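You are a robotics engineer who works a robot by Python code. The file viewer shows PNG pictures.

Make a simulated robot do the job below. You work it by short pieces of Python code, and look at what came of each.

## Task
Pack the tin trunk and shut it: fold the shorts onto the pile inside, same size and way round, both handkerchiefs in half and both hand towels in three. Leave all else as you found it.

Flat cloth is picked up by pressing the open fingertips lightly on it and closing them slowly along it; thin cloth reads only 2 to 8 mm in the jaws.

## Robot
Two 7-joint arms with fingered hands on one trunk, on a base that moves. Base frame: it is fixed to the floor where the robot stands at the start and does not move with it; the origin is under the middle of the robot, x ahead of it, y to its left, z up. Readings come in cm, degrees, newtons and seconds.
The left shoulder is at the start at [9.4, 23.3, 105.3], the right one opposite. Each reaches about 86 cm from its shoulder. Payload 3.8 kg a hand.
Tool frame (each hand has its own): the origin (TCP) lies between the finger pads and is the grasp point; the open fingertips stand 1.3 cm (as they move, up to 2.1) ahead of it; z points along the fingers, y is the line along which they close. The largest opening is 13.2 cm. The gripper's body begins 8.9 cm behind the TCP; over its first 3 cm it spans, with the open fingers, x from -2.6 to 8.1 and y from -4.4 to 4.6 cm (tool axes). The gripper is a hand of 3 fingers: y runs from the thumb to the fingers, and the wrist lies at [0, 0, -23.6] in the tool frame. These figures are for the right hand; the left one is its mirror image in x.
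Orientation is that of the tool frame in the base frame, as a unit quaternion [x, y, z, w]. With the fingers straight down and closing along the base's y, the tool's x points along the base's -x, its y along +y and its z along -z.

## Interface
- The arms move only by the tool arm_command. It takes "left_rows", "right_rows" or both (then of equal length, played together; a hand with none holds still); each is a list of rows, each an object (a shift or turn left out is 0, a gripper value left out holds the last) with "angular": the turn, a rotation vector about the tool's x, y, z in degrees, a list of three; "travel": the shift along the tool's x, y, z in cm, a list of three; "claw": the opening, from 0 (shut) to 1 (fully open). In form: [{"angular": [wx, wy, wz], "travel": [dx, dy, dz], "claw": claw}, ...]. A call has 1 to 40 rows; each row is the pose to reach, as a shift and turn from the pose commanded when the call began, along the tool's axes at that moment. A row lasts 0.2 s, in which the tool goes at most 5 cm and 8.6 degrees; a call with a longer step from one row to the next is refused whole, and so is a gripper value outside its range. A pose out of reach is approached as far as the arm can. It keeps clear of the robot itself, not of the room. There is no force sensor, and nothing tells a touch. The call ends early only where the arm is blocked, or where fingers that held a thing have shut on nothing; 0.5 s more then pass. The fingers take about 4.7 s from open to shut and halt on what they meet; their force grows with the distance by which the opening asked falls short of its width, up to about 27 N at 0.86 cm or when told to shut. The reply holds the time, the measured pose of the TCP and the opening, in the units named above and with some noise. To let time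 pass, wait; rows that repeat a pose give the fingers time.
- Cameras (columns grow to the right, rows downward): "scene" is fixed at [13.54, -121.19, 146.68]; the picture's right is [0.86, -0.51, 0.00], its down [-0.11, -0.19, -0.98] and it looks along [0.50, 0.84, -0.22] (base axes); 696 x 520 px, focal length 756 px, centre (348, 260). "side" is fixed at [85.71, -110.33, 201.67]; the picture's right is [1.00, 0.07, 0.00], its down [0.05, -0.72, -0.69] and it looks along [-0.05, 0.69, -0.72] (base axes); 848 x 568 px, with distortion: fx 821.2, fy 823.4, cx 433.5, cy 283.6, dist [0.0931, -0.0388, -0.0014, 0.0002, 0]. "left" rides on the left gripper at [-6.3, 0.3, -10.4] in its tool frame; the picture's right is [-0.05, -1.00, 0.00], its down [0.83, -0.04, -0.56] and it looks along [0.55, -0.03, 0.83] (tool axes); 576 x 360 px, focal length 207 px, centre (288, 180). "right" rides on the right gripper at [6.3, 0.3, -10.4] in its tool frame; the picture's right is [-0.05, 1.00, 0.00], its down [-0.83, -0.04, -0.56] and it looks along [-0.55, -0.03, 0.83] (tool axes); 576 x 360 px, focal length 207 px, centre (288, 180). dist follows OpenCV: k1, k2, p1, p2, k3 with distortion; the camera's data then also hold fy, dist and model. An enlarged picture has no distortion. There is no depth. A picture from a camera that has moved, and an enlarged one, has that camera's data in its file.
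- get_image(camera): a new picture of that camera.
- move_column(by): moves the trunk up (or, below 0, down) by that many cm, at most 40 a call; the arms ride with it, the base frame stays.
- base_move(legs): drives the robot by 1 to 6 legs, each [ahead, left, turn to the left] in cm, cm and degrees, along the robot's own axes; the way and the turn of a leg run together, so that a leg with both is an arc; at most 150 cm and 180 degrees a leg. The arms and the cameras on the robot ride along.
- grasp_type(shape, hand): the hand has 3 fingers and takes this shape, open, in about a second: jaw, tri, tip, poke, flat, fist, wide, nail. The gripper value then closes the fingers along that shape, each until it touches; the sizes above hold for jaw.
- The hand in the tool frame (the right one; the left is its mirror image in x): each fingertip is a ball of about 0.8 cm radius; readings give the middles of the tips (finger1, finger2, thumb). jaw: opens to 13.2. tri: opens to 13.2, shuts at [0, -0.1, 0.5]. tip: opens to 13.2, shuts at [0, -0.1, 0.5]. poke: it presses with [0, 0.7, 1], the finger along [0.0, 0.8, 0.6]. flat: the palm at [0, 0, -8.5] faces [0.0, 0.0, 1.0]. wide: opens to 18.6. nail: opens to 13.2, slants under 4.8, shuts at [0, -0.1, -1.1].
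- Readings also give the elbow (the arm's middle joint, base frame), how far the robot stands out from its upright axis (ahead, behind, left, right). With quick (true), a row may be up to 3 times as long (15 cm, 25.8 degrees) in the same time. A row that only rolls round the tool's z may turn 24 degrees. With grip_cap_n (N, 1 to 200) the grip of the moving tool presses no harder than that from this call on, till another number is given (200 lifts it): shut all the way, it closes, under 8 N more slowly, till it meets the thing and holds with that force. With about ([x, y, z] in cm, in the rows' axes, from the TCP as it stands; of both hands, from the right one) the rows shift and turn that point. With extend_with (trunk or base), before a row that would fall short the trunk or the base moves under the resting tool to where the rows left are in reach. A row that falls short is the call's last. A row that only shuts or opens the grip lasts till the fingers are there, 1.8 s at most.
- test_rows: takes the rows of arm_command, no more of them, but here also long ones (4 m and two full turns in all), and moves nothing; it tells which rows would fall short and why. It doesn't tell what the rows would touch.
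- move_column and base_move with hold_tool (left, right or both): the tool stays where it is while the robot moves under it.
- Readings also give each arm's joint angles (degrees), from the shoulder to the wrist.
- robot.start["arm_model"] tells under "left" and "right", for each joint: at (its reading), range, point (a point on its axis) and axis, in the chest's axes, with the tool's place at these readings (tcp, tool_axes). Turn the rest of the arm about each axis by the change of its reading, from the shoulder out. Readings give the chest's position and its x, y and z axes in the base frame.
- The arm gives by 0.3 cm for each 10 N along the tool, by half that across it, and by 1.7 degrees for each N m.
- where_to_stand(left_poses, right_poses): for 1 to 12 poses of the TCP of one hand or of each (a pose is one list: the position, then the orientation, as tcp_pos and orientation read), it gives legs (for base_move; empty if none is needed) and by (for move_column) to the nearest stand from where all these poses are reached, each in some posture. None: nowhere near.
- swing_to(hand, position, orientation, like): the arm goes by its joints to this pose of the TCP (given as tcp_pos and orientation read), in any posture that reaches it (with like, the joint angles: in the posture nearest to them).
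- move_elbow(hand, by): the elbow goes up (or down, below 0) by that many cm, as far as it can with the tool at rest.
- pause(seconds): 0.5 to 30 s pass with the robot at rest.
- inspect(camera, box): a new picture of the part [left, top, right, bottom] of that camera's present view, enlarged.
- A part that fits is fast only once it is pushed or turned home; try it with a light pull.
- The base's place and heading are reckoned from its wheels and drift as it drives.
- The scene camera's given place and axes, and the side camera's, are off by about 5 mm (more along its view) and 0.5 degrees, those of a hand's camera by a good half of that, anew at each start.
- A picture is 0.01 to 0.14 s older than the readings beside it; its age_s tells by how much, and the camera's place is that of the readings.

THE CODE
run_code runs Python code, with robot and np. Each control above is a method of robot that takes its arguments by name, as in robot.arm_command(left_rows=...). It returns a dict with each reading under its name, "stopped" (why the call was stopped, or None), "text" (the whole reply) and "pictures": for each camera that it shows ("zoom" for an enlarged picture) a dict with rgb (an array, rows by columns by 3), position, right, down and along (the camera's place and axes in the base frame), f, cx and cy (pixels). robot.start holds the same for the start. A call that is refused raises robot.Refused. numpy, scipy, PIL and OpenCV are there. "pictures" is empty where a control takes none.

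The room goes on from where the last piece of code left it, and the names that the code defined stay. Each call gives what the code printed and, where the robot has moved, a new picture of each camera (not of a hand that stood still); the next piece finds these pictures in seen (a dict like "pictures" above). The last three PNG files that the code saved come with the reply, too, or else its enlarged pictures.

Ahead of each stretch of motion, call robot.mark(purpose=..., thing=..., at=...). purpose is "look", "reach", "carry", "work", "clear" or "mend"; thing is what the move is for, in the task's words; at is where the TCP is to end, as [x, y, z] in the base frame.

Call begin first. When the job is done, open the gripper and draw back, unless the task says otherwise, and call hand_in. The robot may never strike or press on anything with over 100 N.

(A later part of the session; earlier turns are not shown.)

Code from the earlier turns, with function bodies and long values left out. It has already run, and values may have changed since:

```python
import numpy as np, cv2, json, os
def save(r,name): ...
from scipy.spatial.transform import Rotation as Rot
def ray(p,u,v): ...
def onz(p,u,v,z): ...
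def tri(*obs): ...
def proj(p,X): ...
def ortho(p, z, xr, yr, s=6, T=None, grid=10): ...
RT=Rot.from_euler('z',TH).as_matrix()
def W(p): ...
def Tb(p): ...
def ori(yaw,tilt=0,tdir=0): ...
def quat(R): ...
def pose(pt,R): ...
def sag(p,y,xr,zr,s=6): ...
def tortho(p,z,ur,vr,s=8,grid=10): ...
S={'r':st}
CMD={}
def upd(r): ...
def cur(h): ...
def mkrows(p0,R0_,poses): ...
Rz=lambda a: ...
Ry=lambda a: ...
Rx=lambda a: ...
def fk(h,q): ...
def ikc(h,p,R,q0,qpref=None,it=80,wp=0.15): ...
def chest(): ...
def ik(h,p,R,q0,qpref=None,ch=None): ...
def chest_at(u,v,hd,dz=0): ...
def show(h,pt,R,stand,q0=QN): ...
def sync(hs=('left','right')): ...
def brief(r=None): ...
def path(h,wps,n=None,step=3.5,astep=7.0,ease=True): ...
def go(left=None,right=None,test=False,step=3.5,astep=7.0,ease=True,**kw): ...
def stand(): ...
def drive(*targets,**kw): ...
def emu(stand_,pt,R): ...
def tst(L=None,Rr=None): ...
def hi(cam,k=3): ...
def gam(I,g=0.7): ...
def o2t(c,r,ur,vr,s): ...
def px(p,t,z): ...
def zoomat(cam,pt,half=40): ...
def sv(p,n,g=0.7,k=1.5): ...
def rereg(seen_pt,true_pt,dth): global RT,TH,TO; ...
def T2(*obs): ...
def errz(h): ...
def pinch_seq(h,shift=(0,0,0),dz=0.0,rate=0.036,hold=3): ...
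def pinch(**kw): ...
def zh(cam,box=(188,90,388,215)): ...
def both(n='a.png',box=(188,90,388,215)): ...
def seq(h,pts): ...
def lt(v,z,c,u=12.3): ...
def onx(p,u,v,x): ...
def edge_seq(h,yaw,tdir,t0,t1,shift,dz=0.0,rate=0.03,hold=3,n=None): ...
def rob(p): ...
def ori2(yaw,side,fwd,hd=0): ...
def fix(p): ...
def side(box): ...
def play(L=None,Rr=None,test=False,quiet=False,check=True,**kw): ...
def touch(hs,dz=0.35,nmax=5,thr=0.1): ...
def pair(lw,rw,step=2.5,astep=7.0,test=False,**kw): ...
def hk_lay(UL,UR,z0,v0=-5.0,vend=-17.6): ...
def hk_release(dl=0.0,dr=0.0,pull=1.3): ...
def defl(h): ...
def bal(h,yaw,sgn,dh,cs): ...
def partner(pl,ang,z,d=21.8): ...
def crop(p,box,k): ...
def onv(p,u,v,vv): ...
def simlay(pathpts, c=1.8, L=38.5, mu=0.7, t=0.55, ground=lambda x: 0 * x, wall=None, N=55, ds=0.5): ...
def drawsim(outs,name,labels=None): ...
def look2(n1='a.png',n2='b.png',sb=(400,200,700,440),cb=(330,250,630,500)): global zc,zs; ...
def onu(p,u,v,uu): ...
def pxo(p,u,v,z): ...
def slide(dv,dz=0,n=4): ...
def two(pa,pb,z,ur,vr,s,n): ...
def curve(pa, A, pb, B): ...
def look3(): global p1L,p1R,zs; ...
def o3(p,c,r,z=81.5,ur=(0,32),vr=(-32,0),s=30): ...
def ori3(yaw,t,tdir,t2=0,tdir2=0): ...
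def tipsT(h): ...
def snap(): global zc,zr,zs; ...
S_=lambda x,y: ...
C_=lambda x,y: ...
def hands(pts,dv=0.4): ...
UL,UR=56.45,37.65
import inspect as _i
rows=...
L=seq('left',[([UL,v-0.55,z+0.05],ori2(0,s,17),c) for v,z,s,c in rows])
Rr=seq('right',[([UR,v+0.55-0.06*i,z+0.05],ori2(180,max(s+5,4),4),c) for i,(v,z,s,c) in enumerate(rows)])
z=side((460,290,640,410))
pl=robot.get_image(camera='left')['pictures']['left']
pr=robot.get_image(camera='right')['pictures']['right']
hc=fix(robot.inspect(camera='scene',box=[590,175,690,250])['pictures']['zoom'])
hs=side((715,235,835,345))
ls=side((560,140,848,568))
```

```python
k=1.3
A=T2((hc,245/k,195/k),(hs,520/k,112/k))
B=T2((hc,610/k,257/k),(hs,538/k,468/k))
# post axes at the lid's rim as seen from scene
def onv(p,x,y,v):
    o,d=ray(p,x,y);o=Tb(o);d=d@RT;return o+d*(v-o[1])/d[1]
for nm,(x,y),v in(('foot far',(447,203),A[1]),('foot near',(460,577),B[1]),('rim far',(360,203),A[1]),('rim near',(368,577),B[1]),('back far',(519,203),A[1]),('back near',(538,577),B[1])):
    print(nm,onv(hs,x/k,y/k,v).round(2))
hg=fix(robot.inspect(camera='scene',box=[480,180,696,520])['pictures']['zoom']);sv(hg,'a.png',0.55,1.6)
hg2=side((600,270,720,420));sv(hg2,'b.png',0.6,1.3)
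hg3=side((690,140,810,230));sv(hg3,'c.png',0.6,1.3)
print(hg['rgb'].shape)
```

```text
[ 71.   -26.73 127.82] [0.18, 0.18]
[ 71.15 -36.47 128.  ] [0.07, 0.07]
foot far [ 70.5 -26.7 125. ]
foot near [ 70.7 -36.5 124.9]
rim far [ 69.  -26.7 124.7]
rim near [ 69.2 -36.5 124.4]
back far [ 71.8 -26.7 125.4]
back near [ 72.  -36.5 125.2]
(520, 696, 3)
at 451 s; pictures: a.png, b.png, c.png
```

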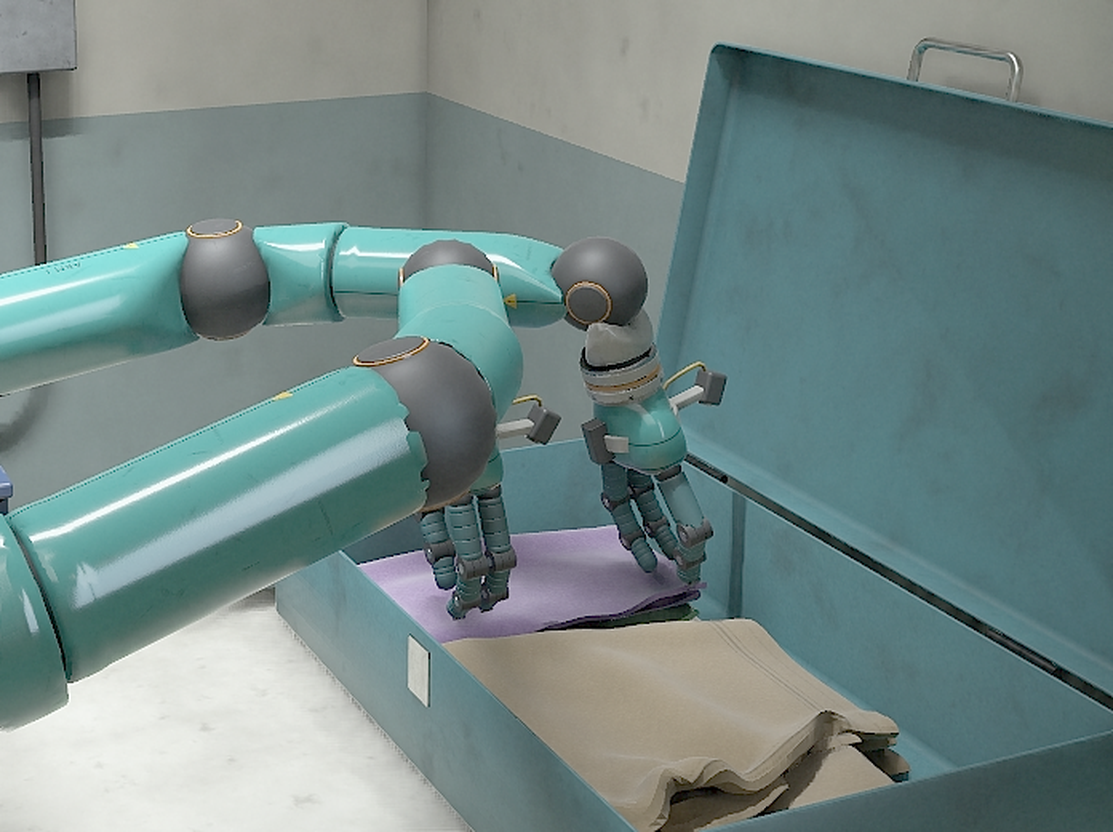

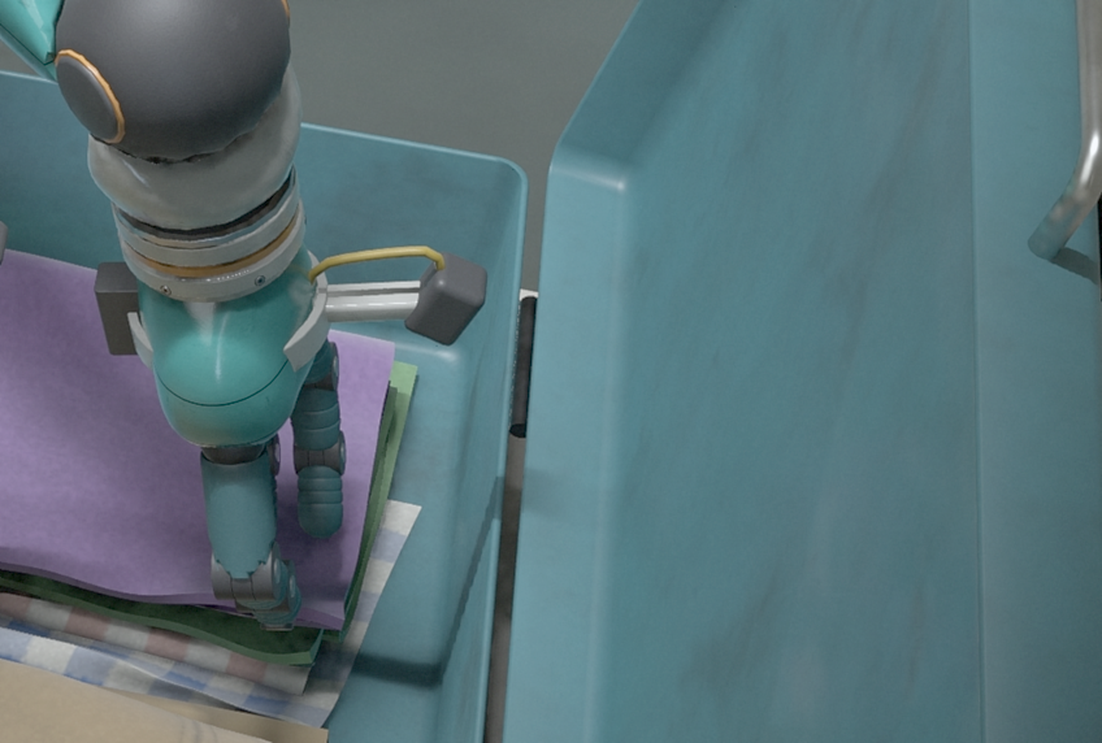

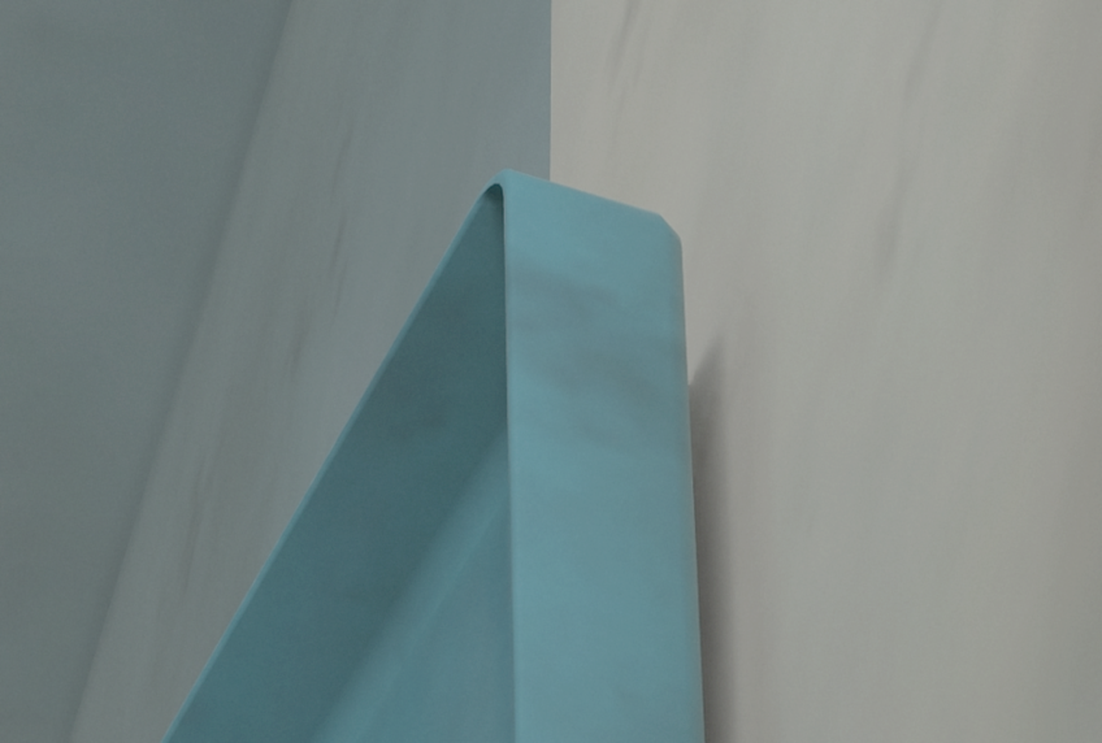

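```python
T2((hg,724/1.6,479/1.6),(hg2,518/1.3,432/1.3))
wz=side((700,0,820,80));sv(wz,'a.png',0.6,1.0)
T2((hg,718/1.6,43/1.6),(hg3,505/1.3,172/1.3))
hg4=side((590,470,710,568));sv(hg4,'b.png',0.6,1.0)
print(robot.start['arm_model'])
r=S['r'];print(r['text'])
```

```text
[ 62.66 -17.18  91.71] [0.14, 0.14]
[ 68.55  -4.4  124.93] [0.03, 0.03]
{'left': {'at': [136.28, 51.56, -80.45, 80.45, -69.97, 98.3, -29.49], 'range': [[-66.0, 170.0], [-23.0, 147.0], [-147.0, 147.0], [2.0, 144.0], [-164.0, 164.0], [-115.0, 115.0], [-172.0, 172.0]], 'point': [[2.0, 17.39, 0.0], [3.41, 23.25, 3.36], [8.93, 26.76, 10.48], [22.59, 32.21, 27.86], [27.51, 25.56, 33.43], [34.71, 8.21, 40.95], [37.44, 8.19, 36.18]], 'axis': [[0.0, -0.9553, -0.2955], [-0.7227, -0.2043, 0.6603], [-0.5705, -0.3631, -0.7367], [0.7774, 0.0507, -0.627], [-0.3559, 0.8573, -0.372], [0.7535, 0.4987, 0.4284], [-0.4956, 0.0027, 0.8685]], 'slides': [False, False, False, False, False, False, False], 'tcp': [46.43, 8.14, 20.43], 'tool_axes': [[-0.8685, -0.0074, -0.4956], [-0.0051, 1.0, -0.0061], [0.4956, -0.0027, -0.8685]]}, 'right': {'at': [27.01, 146.44, 50.2, 90.12, -26.98, 113.77, 141.13], 'range': [[-66.0, 170.0], [-23.0, 147.0], [-147.0, 147.0], [2.0, 144.0], [-164.0, 164.0], [-115.0, 115.0], [-172.0, 172.0]], 'point': [[2.0, -17.39, 0.0], [2.93, -24.23, 0.21], [0.15, -29.77, 7.63], [-5.45, -40.62, 26.85], [-3.43, -35.57, 35.2], [2.65, -21.24, 48.13], [5.35, -21.19, 43.34]], 'axis': [[0.0, -0.9553, 0.2955], [-0.8909, -0.1342, -0.4338], [-0.2873, -0.5733, 0.7673], [-0.9096, 0.4143, -0.031], [0.3008, 0.7081, 0.6389], [-0.6806, 0.6286, -0.3764], [0.4902, 0.0089, -0.8715]], 'slides': [False, False, False, False, False, False, False], 'tcp': [14.24, -21.02, 27.53], 'tool_axes': [[-0.8716, 0.0015, -0.4902], [-0.0031, 1.0, 0.0085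], [0.4902, 0.0089, -0.8715]]}}
time_s: 451.5
left_tcp_pos: [106.99, -12.25, 87.15]
left_orientation: [0.034, 0.989, -0.024, 0.145]
left_finger_gap: 2.2
left_shape: jaw
left_fingertips: [[-1.19, 1.88, 0.51], [1.13, 2.0, 0.68], [0.02, -2.1, 0.47]]
left_joint angles: [120.6, 44.8, -77.6, 56.3, -94.3, 79.2, -45.3]
left_elbow: [78.1, 9.09, 108.01]
right_tcp_pos: [88.32, -10.32, 87.12]
right_orientation: [0.998, -0.032, 0.035, -0.033]
right_finger_gap: 2.27
right_shape: jaw
right_fingertips: [[1.13, 1.91, 0.51], [-1.16, 2.01, 0.6], [-0.07, -2.14, 0.35]]
right_joint angles: [133.0, 21.0, -85.2, 64.2, -76.4, 81.8, -24.9]
right_elbow: [69.81, -36.5, 111.4]
left joints allow a turn about the tool's z of: [120.0, -220.0]
right joints allow a turn about the tool's z of: [200.0, -140.0]
trunk travel left (down, up): [-33.9, 14.2]
robot x, y, heading: [32.54, -14.23, -9.8]
stands out: [78.0, 28.0, 37.0, 30.0]
chest position: [37.45, -14.9, 103.79]
chest axes: [[0.8541, -0.1453, -0.4993], [0.1676, 0.9858, -0.0001], [0.4923, -0.0836, 0.8664]]
at 451 s; pictures: a.png, b.png
```

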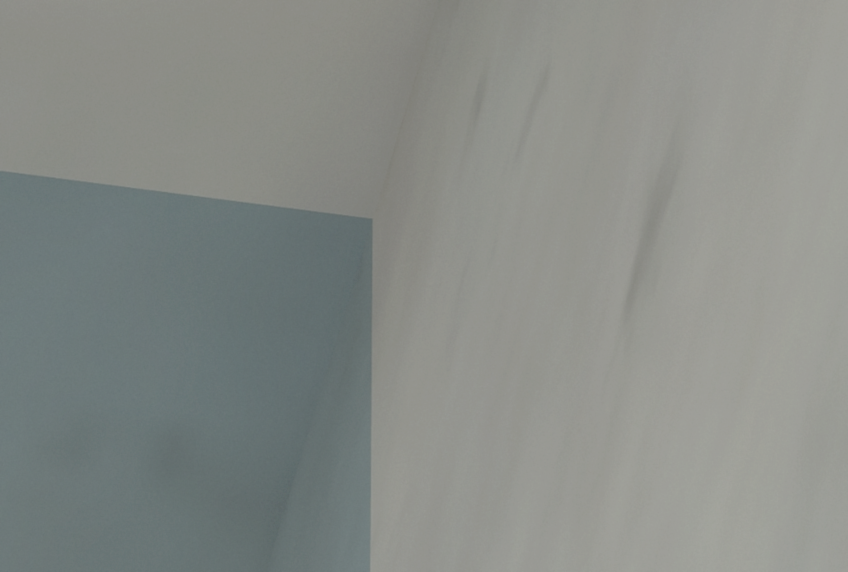

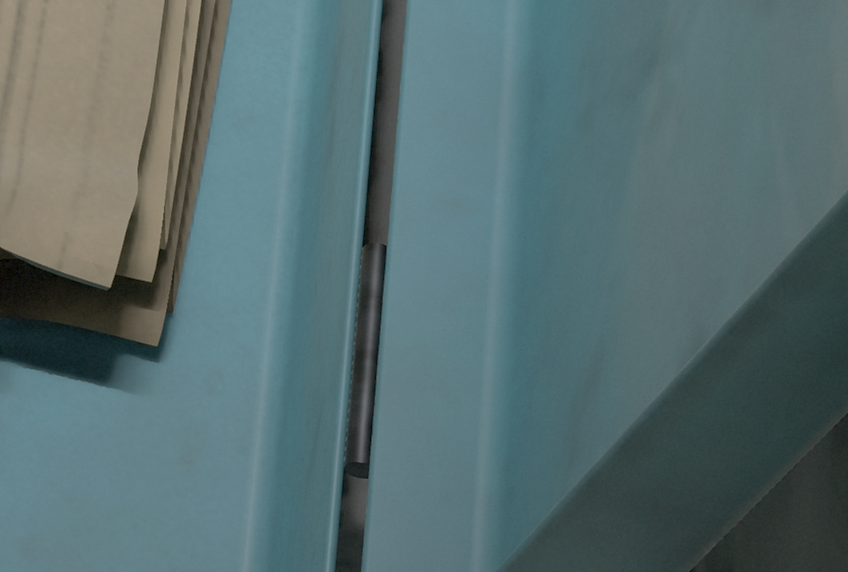

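```python
T2((hg,1056/1.6,669/1.6),(hg4,356,470))
T2((hg,428/1.6,92/1.6),(wz,372,218))
r=S['r'];ch=np.array(r['chest position']);ax=np.array(r['chest axes'])
print('chest',Tb(ch),'shoulder L',Tb(ch+np.array([3.41,23.25,3.36])@ax),'R',Tb(ch+np.array([2.93,-24.23,0.21])@ax))
print(stand())
```

```text
[ 63.08 -53.02  92.24] [0.11, 0.11]
[ 73.52  63.13 109.86] [0.12, 0.12]
chest [-12.8 -27.1 103.8] shoulder L [ -5.9  -4.5 105. ] R [-12.6 -51.5 102.5]
[-17.8 -26.8  -5.9]
at 451 s; pictures: none, as the robot has not moved
```

```python
pL,RL=cur('left')
def toolpt(pic,x,y,xx,p=pL,R=RL):
    o,d=ray(pic,x,y);o=R.T@(o-p);d=R.T@d;return o+d*(xx-o[0])/d[0]
for nm,x,y,xx in(('f dist .17',337/1.6,232/1.6,-2.15),('f mid .17',234/1.6,290/1.6,-2.25),('t dist .17',557/1.6,278/1.6,-1.0),('t mid .17',664/1.6,346/1.6,-1.15),('f dist 0',233,146,-2.15),('f mid 0',169,179,-2.25),('t dist 0',327,174.5,-1.0),('t mid 0',399,211.5,-1.15),('f tip',405/1.6,236/1.6,-1.19),('t tip',510/1.6,268/1.6,0)):
    print(nm,toolpt(pl,x,y,xx).round(2))
def pose(pt,R): return [float(x) for x in W(pt)]+[float(x) for x in Rot.from_matrix(R).as_quat()]
for h in('left','right'):
  for yaw in(-90,90):
    for p in(25,35,45):
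        r=robot.where_to_stand(**{h+'_poses':[pose([71.1,-31.6,128],ori(yaw,90-p,0))]})
        print(h,yaw,p,r['text'][:260].replace('\n',' | '))
```

```text
f dist .17 [-2.1  3.7 -1.6]
f mid .17 [-2.2  4.8 -4.8]
t dist .17 [-1.  -2.9 -1.7]
t mid .17 [-1.1 -4.7 -4.8]
f dist 0 [-2.1  2.6 -1.6]
f mid 0 [-2.2  4.1 -4.6]
t dist 0 [-1.  -1.9 -1.9]
t mid 0 [-1.1 -4.2 -4.5]
f tip [-1.2  2.   0.4]
t tip [ 0.  -1.9  0.5]
left -90 25 legs: [[15.0, -7.5, 0.0], [0.0, 0.0, -15.0]] | by: 10.0
left -90 35 legs: [[15.0, -15.0, 0.0], [0.0, 0.0, -15.0]] | by: 10.0
left -90 45 legs: [[15.0, -15.0, 0.0], [0.0, 0.0, -15.0]] | by: 10.0
left 90 25 legs: [[15.0, -7.5, 0.0], [0.0, 0.0, -15.0]] | by: 10.0
left 90 35 legs: [[15.0, -15.0, 0.0], [0.0, 0.0, -15.0]] | by: 10.0
left 90 45 legs: [[15.0, -15.0, 0.0], [0.0, 0.0, -15.0]] | by: 10.0
right -90 25 legs: [[0.0, 0.0, 60.0]] | by: 10.0
right -90 35 legs: [[7.5, -7.5, 0.0], [0.0, 0.0, 60.0]] | by: 10.0
right -90 45 legs: [[52.5, 60.0, 0.0]] | by: 10.0
right 90 25 legs: [[0.0, 0.0, 60.0]] | by: 10.0
right 90 35 legs: [[7.5, -7.5, 0.0], [0.0, 0.0, 60.0]] | by: 10.0
right 90 45 legs: [[52.5, 60.0, 0.0]] | by: 10.0
at 451 s; pictures: scene, side
```

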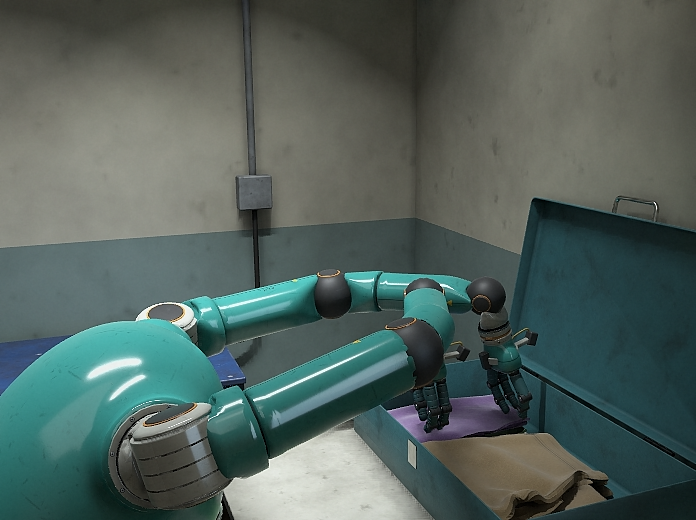

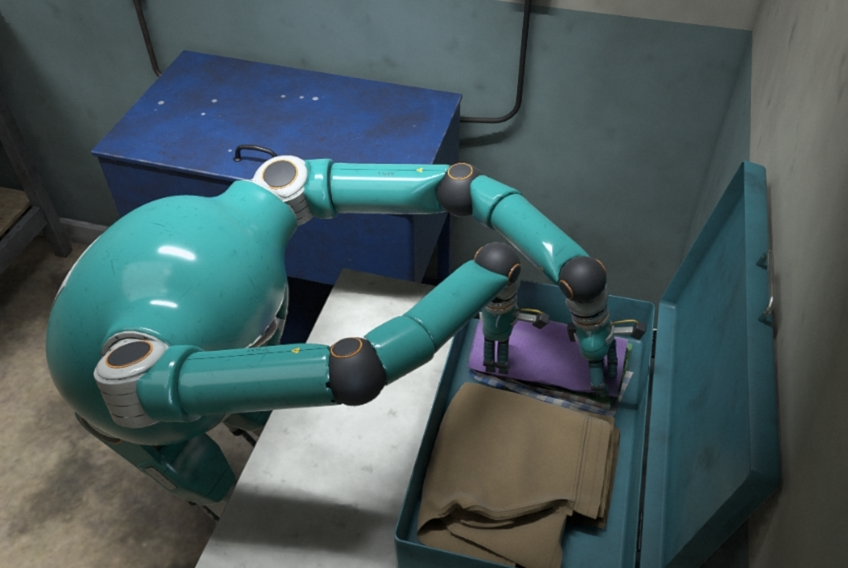

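```python
def t1(h,st,pt,R):
    p,Rr_=emu(st,pt,R)
    r=robot.test_rows(**{h+'_rows':mkrows(*CMD[h],[(p,Rr_)])})
    return ' | '.join(l[:420] for l in r['text'].split('\n') if 'fingertips at' not in l)
for st in[(-18,-40,-25),(-18,-48,-20),(-18,-46,-35)]:
    for yaw in(-90,90):
        for p in(25,40):
            print(st,yaw,p,t1('left',st,[71.1,-31.6,128],ori(yaw,90-p,0)));print()
```

```text
(-18, -40, -25) -90 25 every row is in reach

(-18, -40, -25) -90 40 left hand would fall short: row 1 (row 1: the arm is stretched; short by 9.4 cm and 14.0 degrees; no clear posture reaches the last pose from here; it does with the base 10.0 cm ahead and 0.0 to the left; it does with the tool turned by [8.0, -29.0, 0.0] degrees about the base axes; with extend_with the robot looks for a place from which the rows are in reach)

(-18, -40, -25) 90 25 every row is in reach

(-18, -40, -25) 90 40 left hand would fall short: row 1 (row 1: the arm is stretched; short by 5.9 cm and 12.0 degrees; no clear posture reaches the last pose from here; it does with the base 10.0 cm ahead and 0.0 to the left; it does with the tool turned by [8.0, -29.0, 0.0] degrees about the base axes; with extend_with the robot looks for a place from which the rows are in reach)

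(-18, -48, -20) -90 25 every row is in reach

(-18, -48, -20) -90 40 left hand would fall short: row 1 (row 1: the arm is stretched; short by 10.7 cm and 17.0 degrees; no clear posture reaches the last pose from here; it does with the base 20.0 cm ahead and 0.0 to the left; it does with the tool turned by [5.0, -30.0, 0.0] degrees about the base axes; with extend_with the robot looks for a place from which the rows are in reach)

(-18, -48, -20) 90 25 every row is in reach

(-18, -48, -20) 90 40 left hand would fall short: row 1 (row 1: the arm is stretched; short by 7.8 cm and 16.0 degrees; no clear posture reaches the last pose from here; it does with the base 20.0 cm ahead and 0.0 to the left; it does with the tool turned by [5.0, -30.0, 0.0] degrees about the base axes; with extend_with the robot looks for a place from which the rows are in reach)

(-18, -46, -35) -90 25 every row is in reach

(-18, -46, -35) -90 40 left hand would fall short: row 1 (row 1: joint 7 at its end (1 is at the shoulder); short by 0.7 cm and 1.0 degrees; the last pose is in reach with the trunk moved by 5.0 cm; with extend_with the robot looks for a place from which the rows are in reach)

(-18, -46, -35) 90 25 every row is in reach

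(-18, -46, -35) 90 40 left hand would fall short: row 1 (row 1: the arm is stretched; short by 0.5 cm and 1.0 degrees; the last pose is in reach with the trunk moved by 5.0 cm; with extend_with the robot looks for a place from which the rows are in reach)
at 451 s; pictures: scene, side
```

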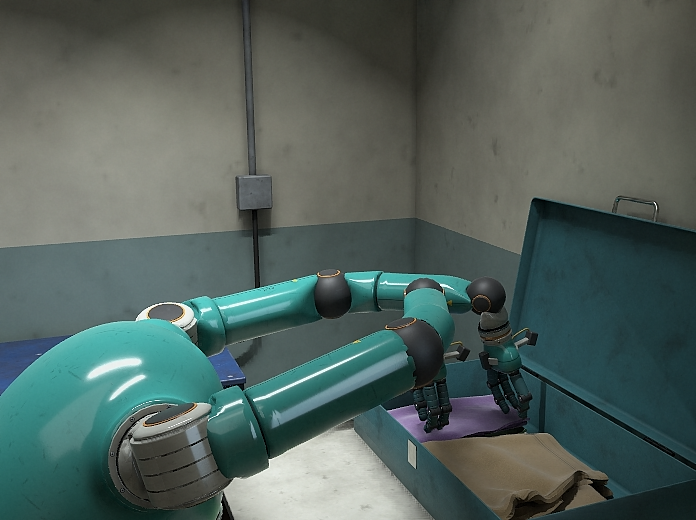

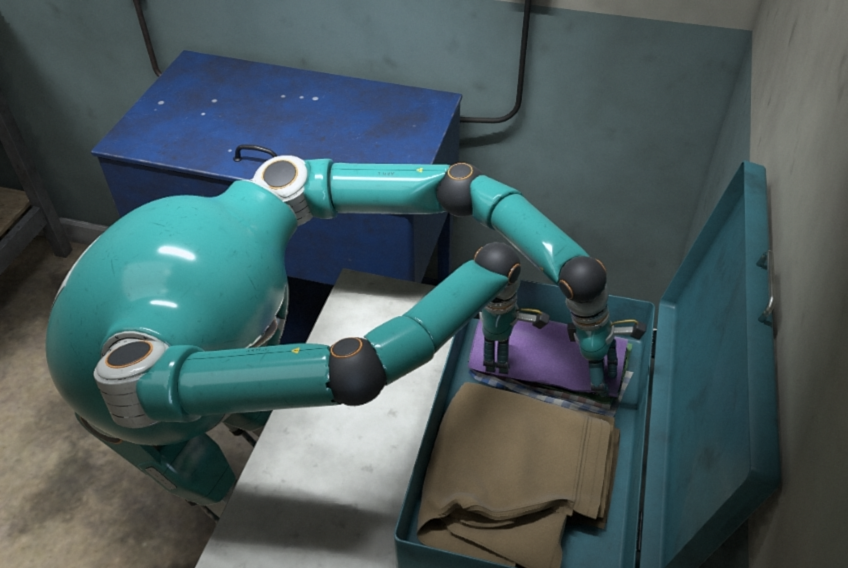

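```python
T2((hc,345/1.3,318/1.3),(hs,585/1.3,240/1.3))
HG=np.array([62.83,91.92]);RB=36.93;A0=102.9;VH=-31.6
def bar(a,dr=0): return [HG[0]-(RB+dr)*np.cos(np.radians(a)),VH,HG[1]+(RB+dr)*np.sin(np.radians(a))]
def pitch(a): return np.interp(a,[2.9,60,A0],[10,15,30])
S1=np.array([-18,-46,-32.]);S2=np.array([-38,-52,-5.])
def full(yaw,S1,S2,am=62):
    L=seq('left',[([55,-19,97],ori2(0,0,20),None)])
    Rg=ori(yaw,60,0);d=np.array([np.cos(np.radians(30)),0,-np.sin(np.radians(30))])
    L+=[emu(S1,np.array(bar(A0))-14*d,Rg),emu(S1,bar(A0),Rg)]
    for a in np.linspace(A0,am,6)[1:]: L.append(emu(S1,bar(a),ori(yaw,90-pitch(a),0)))
    for s in(.25,.5,.75,1): L.append(emu(S1+(S2-S1)*s,bar(am),ori(yaw,90-pitch(am),0)))
    for a in np.linspace(am,2.9,8)[1:]: L.append(emu(S2,bar(a),ori(yaw,90-pitch(a),0)))
    return L
for yaw in(-90,90):
    L=full(yaw,S1,S2);Rr=seq('right',[([36,-20,97],ori2(180,4,4),None),([25,-50,100],ori2(180,0,15),None)]);Rr+=[Rr[-1]]*(len(L)-2)
    print(yaw,len(L));tst(L,Rr)
```

```text
[ 72.9  -27.47 125.44] [0.06, 0.06]
-90 19
left hand would fall short: row 18, 19 (row 18: joint 5 at its end (1 is at the shoulder); short by 2.3 cm and 0.0 degrees; another posture of the arm reaches the last pose; with extend_with the robot looks for a place from which the rows are in reach)
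90 19
left hand would fall short: row 18, 19 (row 18: joint 5 at its end (1 is at the shoulder); short by 2.3 cm and 0.0 degrees; another posture of the arm reaches the last pose; with extend_with the robot looks for a place from which the rows are in reach)
at 451 s; pictures: scene, side
```

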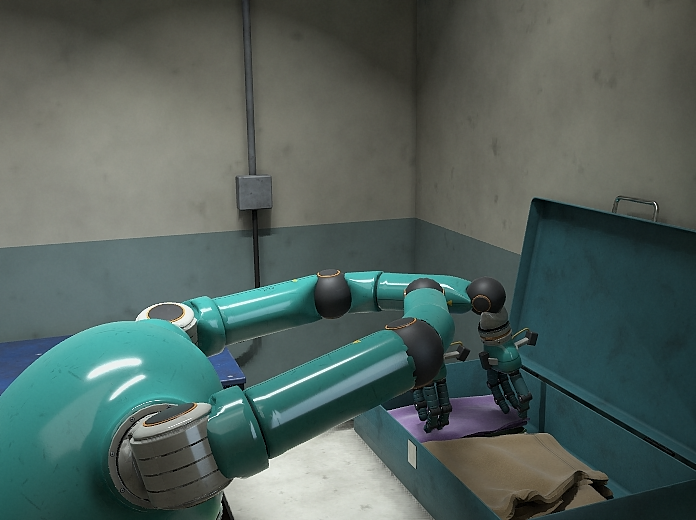

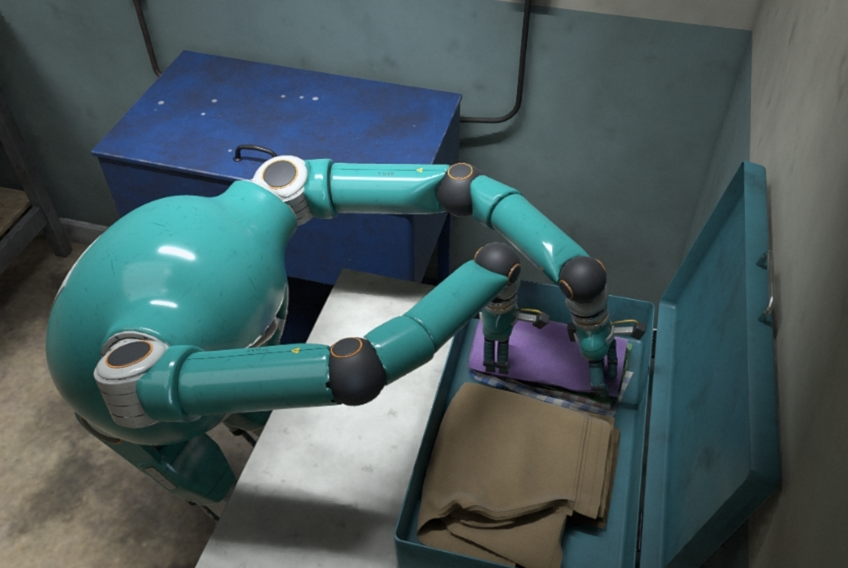

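```python
for pe,pm,S2 in[(25,25,(-38,-52,-5)),(30,28,(-38,-52,-5)),(20,20,(-42,-52,-15)),(20,20,(-42,-46,-32)),(10,15,(-44,-46,-32)),(25,25,(-42,-46,-32))]:
    pitch=lambda a:np.interp(a,[2.9,60,A0],[pe,pm,28])
    for yaw in(-90,90):
        L=full(yaw,S1,np.array(S2,float));Rr=seq('right',[([36,-20,97],ori2(180,4,4),None),([25,-50,100],ori2(180,0,15),None)]);Rr+=[Rr[-1]]*(len(L)-2)
        print(pe,pm,S2,yaw,end=' ');tst(L,Rr)
```

```text
25 25 (-38, -52, -5) -90 every row is in reach
25 25 (-38, -52, -5) 90 every row is in reach
30 28 (-38, -52, -5) -90 every row is in reach
30 28 (-38, -52, -5) 90 every row is in reach
20 20 (-42, -52, -15) -90 every row is in reach
20 20 (-42, -52, -15) 90 every row is in reach
20 20 (-42, -46, -32) -90 every row is in reach
20 20 (-42, -46, -32) 90 every row is in reach
10 15 (-44, -46, -32) -90 left hand would fall short: row 18, 19 (row 18: joint 5 at its end (1 is at the shoulder); short by 1.6 cm and 0.0 degrees; another posture of the arm reaches the last pose; with extend_with the robot looks for a place from which the rows are in reach)
10 15 (-44, -46, -32) 90 left hand would fall short: row 18, 19 (row 18: joint 5 at its end (1 is at the shoulder); short by 1.6 cm and 0.0 degrees; another posture of the arm reaches the last pose; with extend_with the robot looks for a place from which the rows are in reach)
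25 25 (-42, -46, -32) -90 every row is in reach
25 25 (-42, -46, -32) 90 every row is in reach
at 451 s; pictures: scene, side
```

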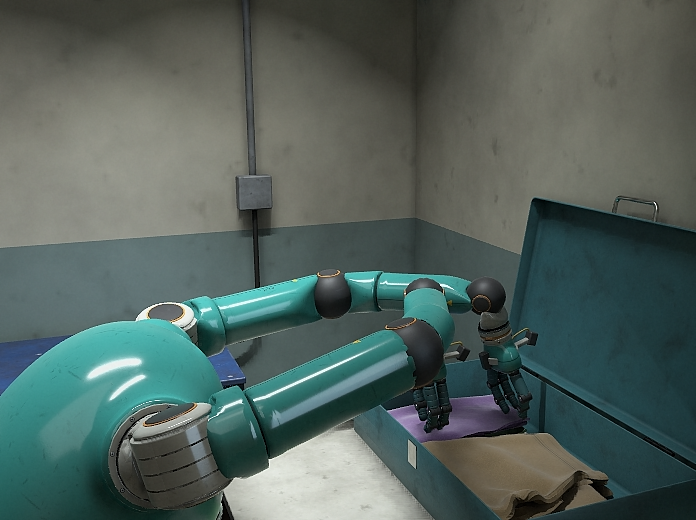

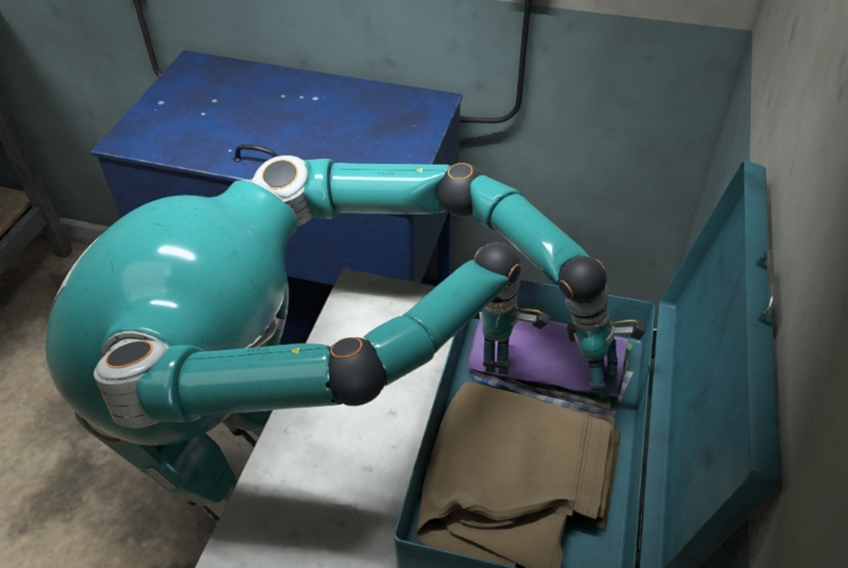

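```python
z1=side((390,340,660,568));sv(z1,'a.png',0.7,1.5)
z2=fix(robot.inspect(camera='scene',box=[400,400,640,520])['pictures']['zoom']);sv(z2,'b.png',0.65,1.7)
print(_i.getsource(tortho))
I=tortho(z1,85.5,(26,66),(-60,-18),22,5);print(type(I));gam(I,0.7).save('c.png')
```

```text
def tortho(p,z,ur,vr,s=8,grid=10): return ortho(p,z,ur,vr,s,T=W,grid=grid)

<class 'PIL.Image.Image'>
at 451 s; pictures: a.png, b.png, c.png
```

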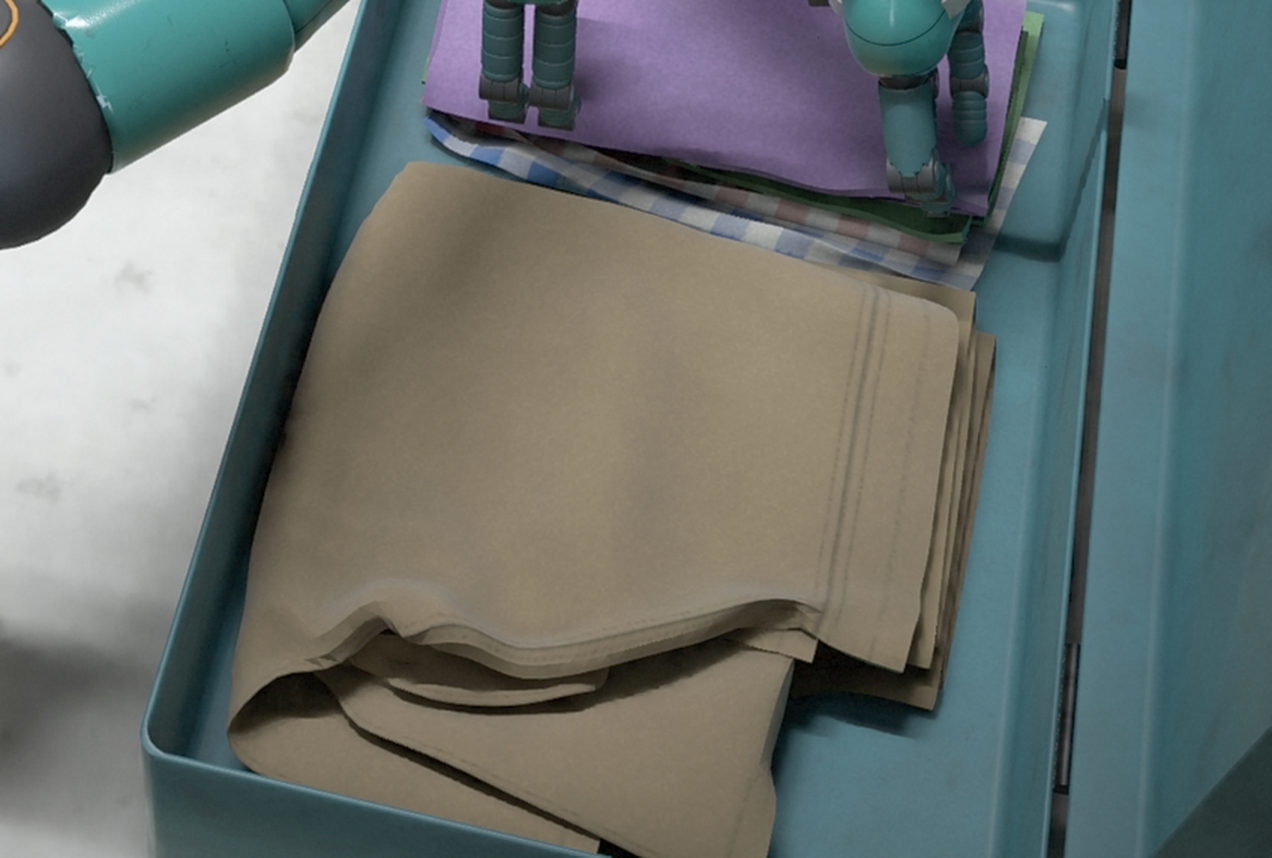

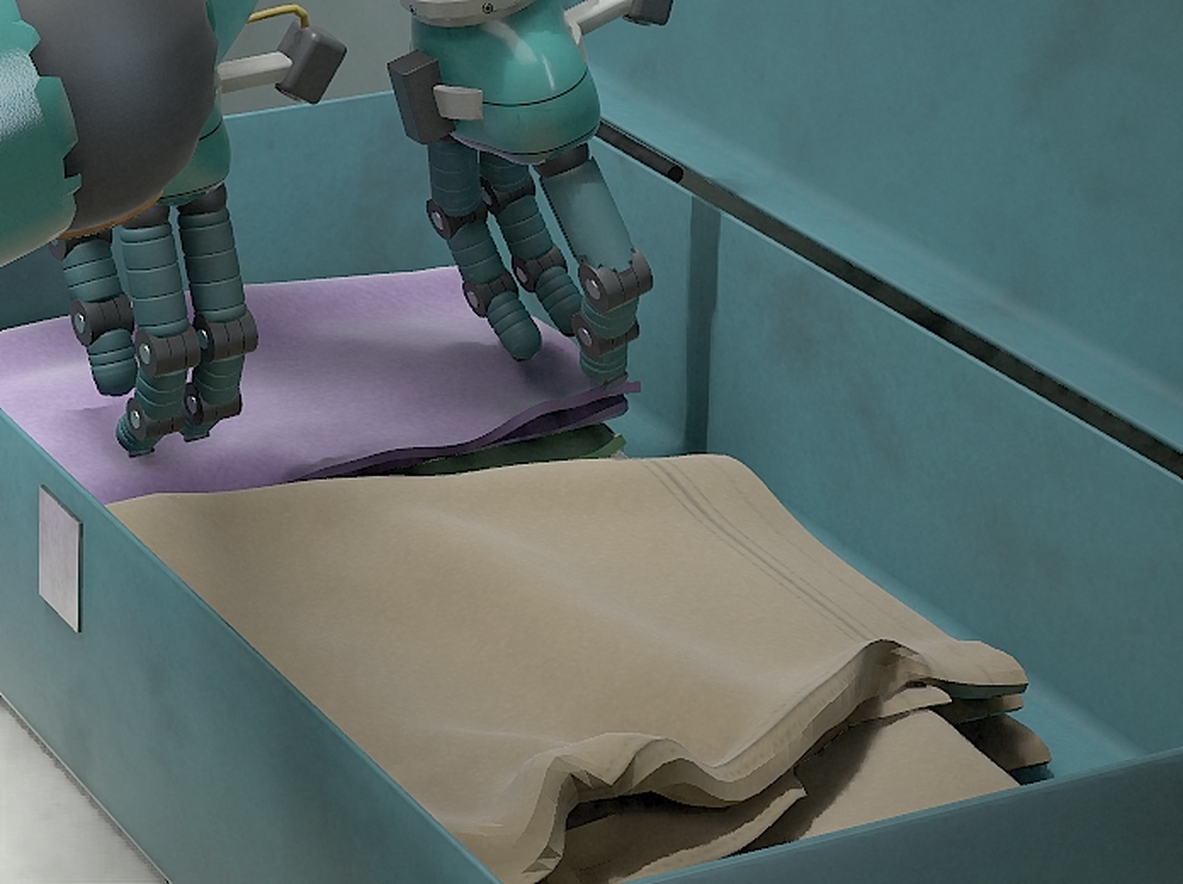

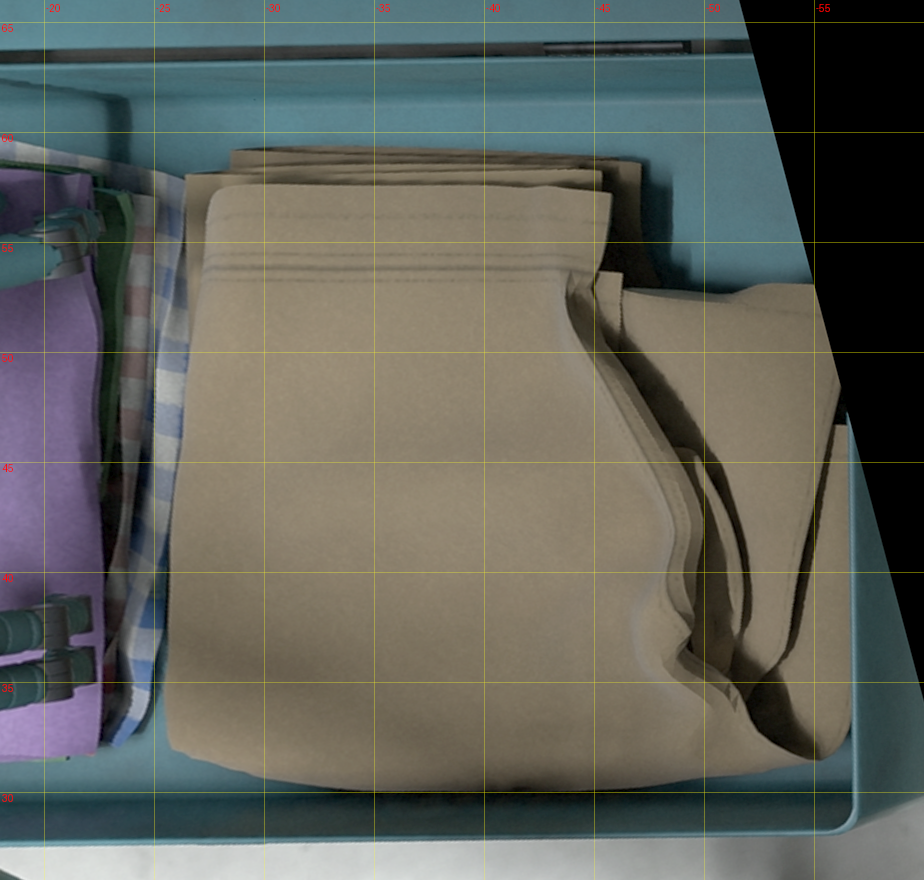

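```python
PG=27.;Rg=ori(-90,90-PG,0);dg=np.array([np.cos(np.radians(PG)),0,-np.sin(np.radians(PG))])
pp,Rp=emu(S1,np.array(bar(A0))-13*dg+[0,0,1.0],Rg);print(Tb(pp))
lw=[([55.8,-19.6,92],ori2(0,-2,18),None),([52,-14,104],ori2(-10,5,28),None),(Tb(pp),Rp,0.15)]
rw=[([37.4,-19.3,92],ori2(180,4,4),None),([34,-26,99],ori2(180,3,6),0.3),([20,-52,101],ori2(180,0,15),1.0)]
robot.mark(purpose='reach',thing='lid of the tin trunk',at=list(map(float,pp)))
pair(lw,rw,step=3.8,astep=6.5)
z1=side((430,270,680,440));sv(z1,'a.png',0.7,1.4)
z2=fix(robot.inspect(camera='scene',box=[370,370,570,470])['pictures']['zoom']);sv(z2,'b.png',0.65,1.6)
gam(tortho(z1,85.2,(26,66),(-30,0),22,5),0.7).save('c.png')
```

```text
[ 45.5  20.2 134.8]
left T [ 45.49  20.18 134.87] err [ 0.01 -0.05  0.05] gap 1.85 q [ 158.2   87.8  -72.4   71.1 -122.3   94.  -147.3]
right T [ 19.95 -52.01 100.98] err [-0.05 -0.01 -0.02] gap 13.12 q [140.4  92.2 -72.3 131.9 -67.5  93.1 -23. ]
at 457 s; pictures: scene, right, left, side, a.png, b.png, c.png
```

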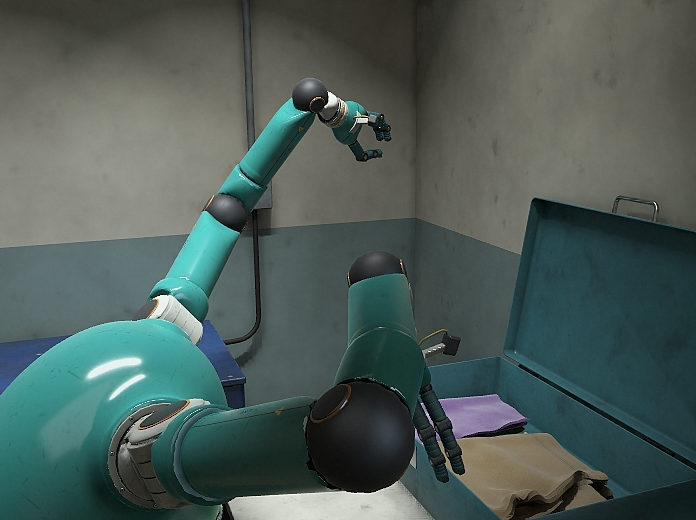

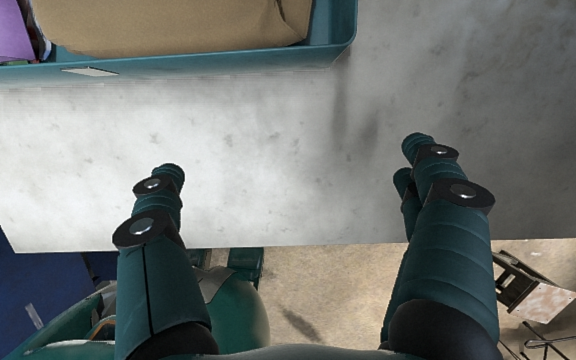

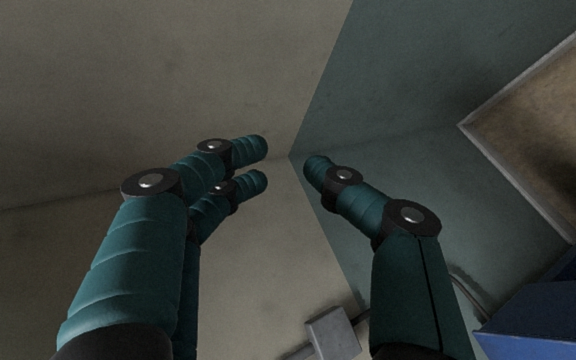

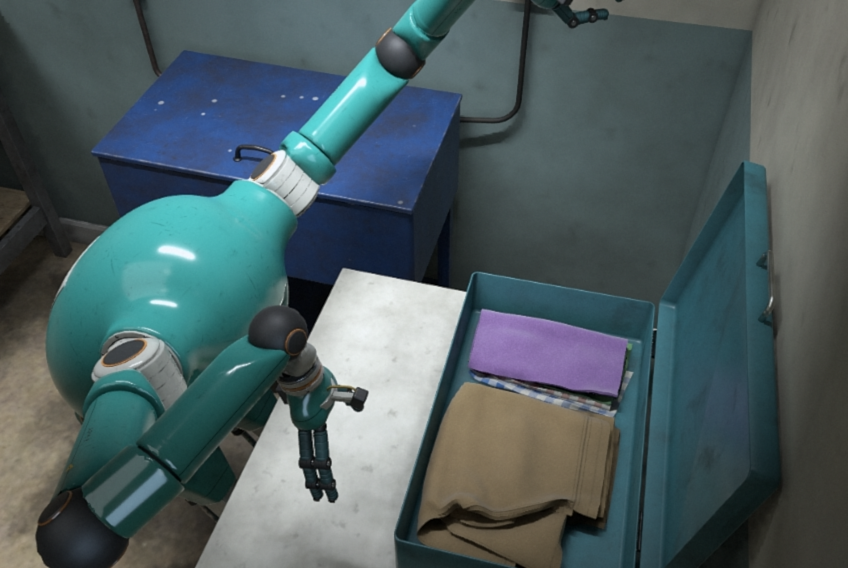

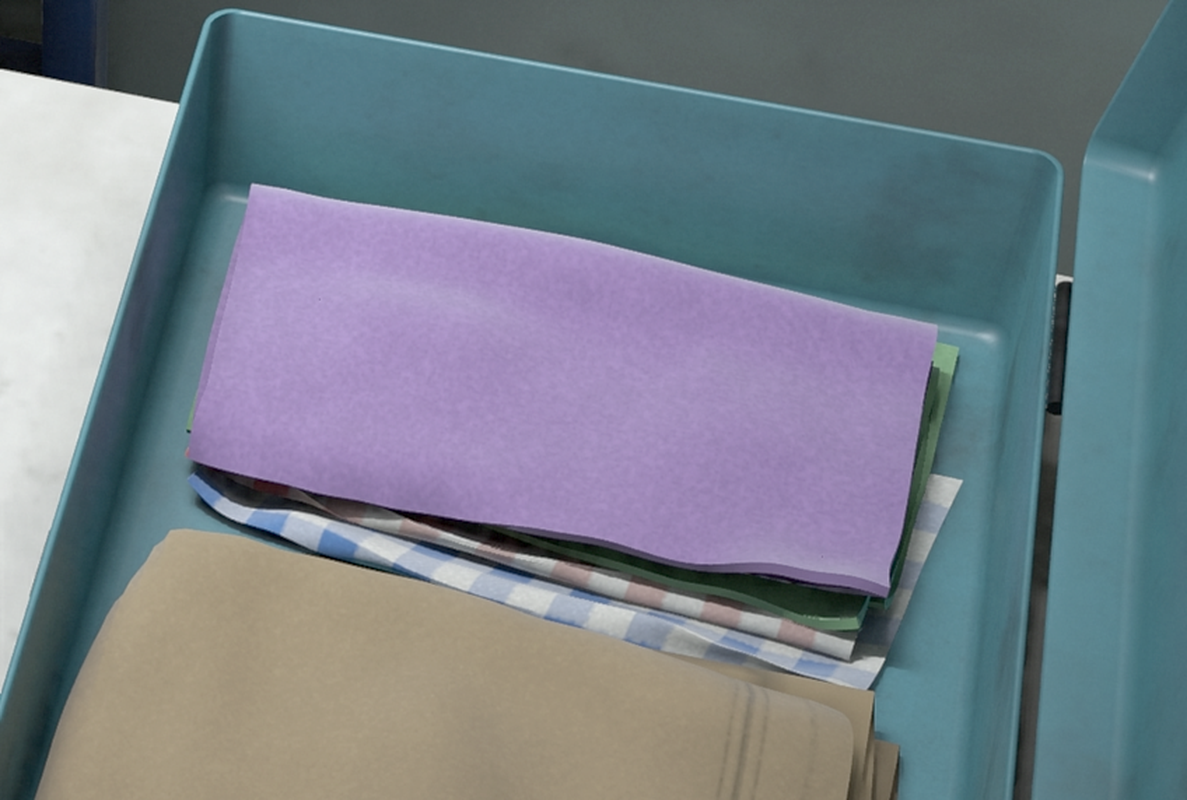

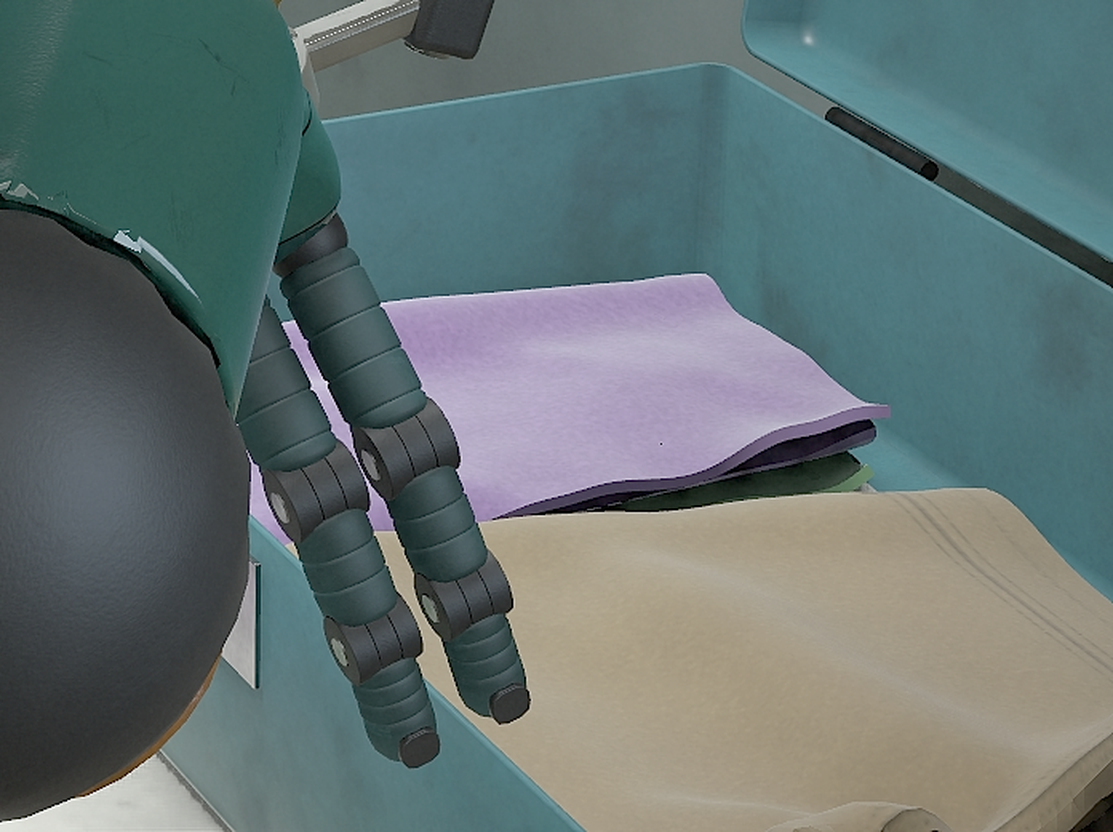

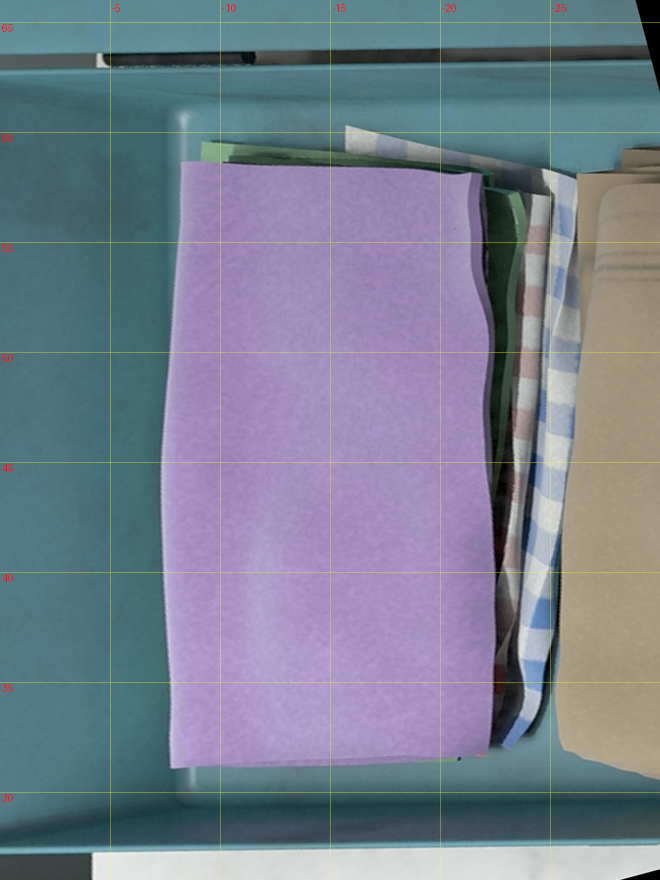

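```python
pr=seen['right']
for x,y in((505,290),(530,310),(530,335)):
    o,d=ray(pr,x,y);print(Tb(o+d*(0-o[2])/d[2]).round(0),Tb(o+d*(40-o[2])/d[2]).round(0))
pitch=lambda a:np.interp(a,[2.9,60,A0],[24,24,27]);S2=np.array([-40,-50,-15.])
L=full(-90,S1,S2)[2:];tst(L)
robot.mark(purpose='reach',thing='lid of the tin trunk',at=list(map(float,W(np.array(bar(A0))-13*dg+[0,0,1.0]))))
drive(tuple(S1));brief()
pl=robot.get_image(camera='left')['pictures']['left'];sv(pl,'a.png',0.7,2)
```

```text
[-100. -192.    0.] [ -56. -142.   40.]
[-119. -214.    0.] [ -69. -157.   40.]
[-144. -222.    0.] [ -85. -162.   40.]
every row is in reach
stand [-18.4 -45.3 -32.1] None
left T [ 59.42 -31.69 134.83] err [0. 0. 0.] gap 1.85 q [ 158.1   87.8  -72.4   71.1 -122.3   94.  -147.3]
right T [  4.45 -85.   100.93] err [0. 0. 0.] gap 13.12 q [140.4  92.1 -72.3 131.8 -67.5  93.2 -22.9]
at 460 s; pictures: scene, right, left, side, a.png
```

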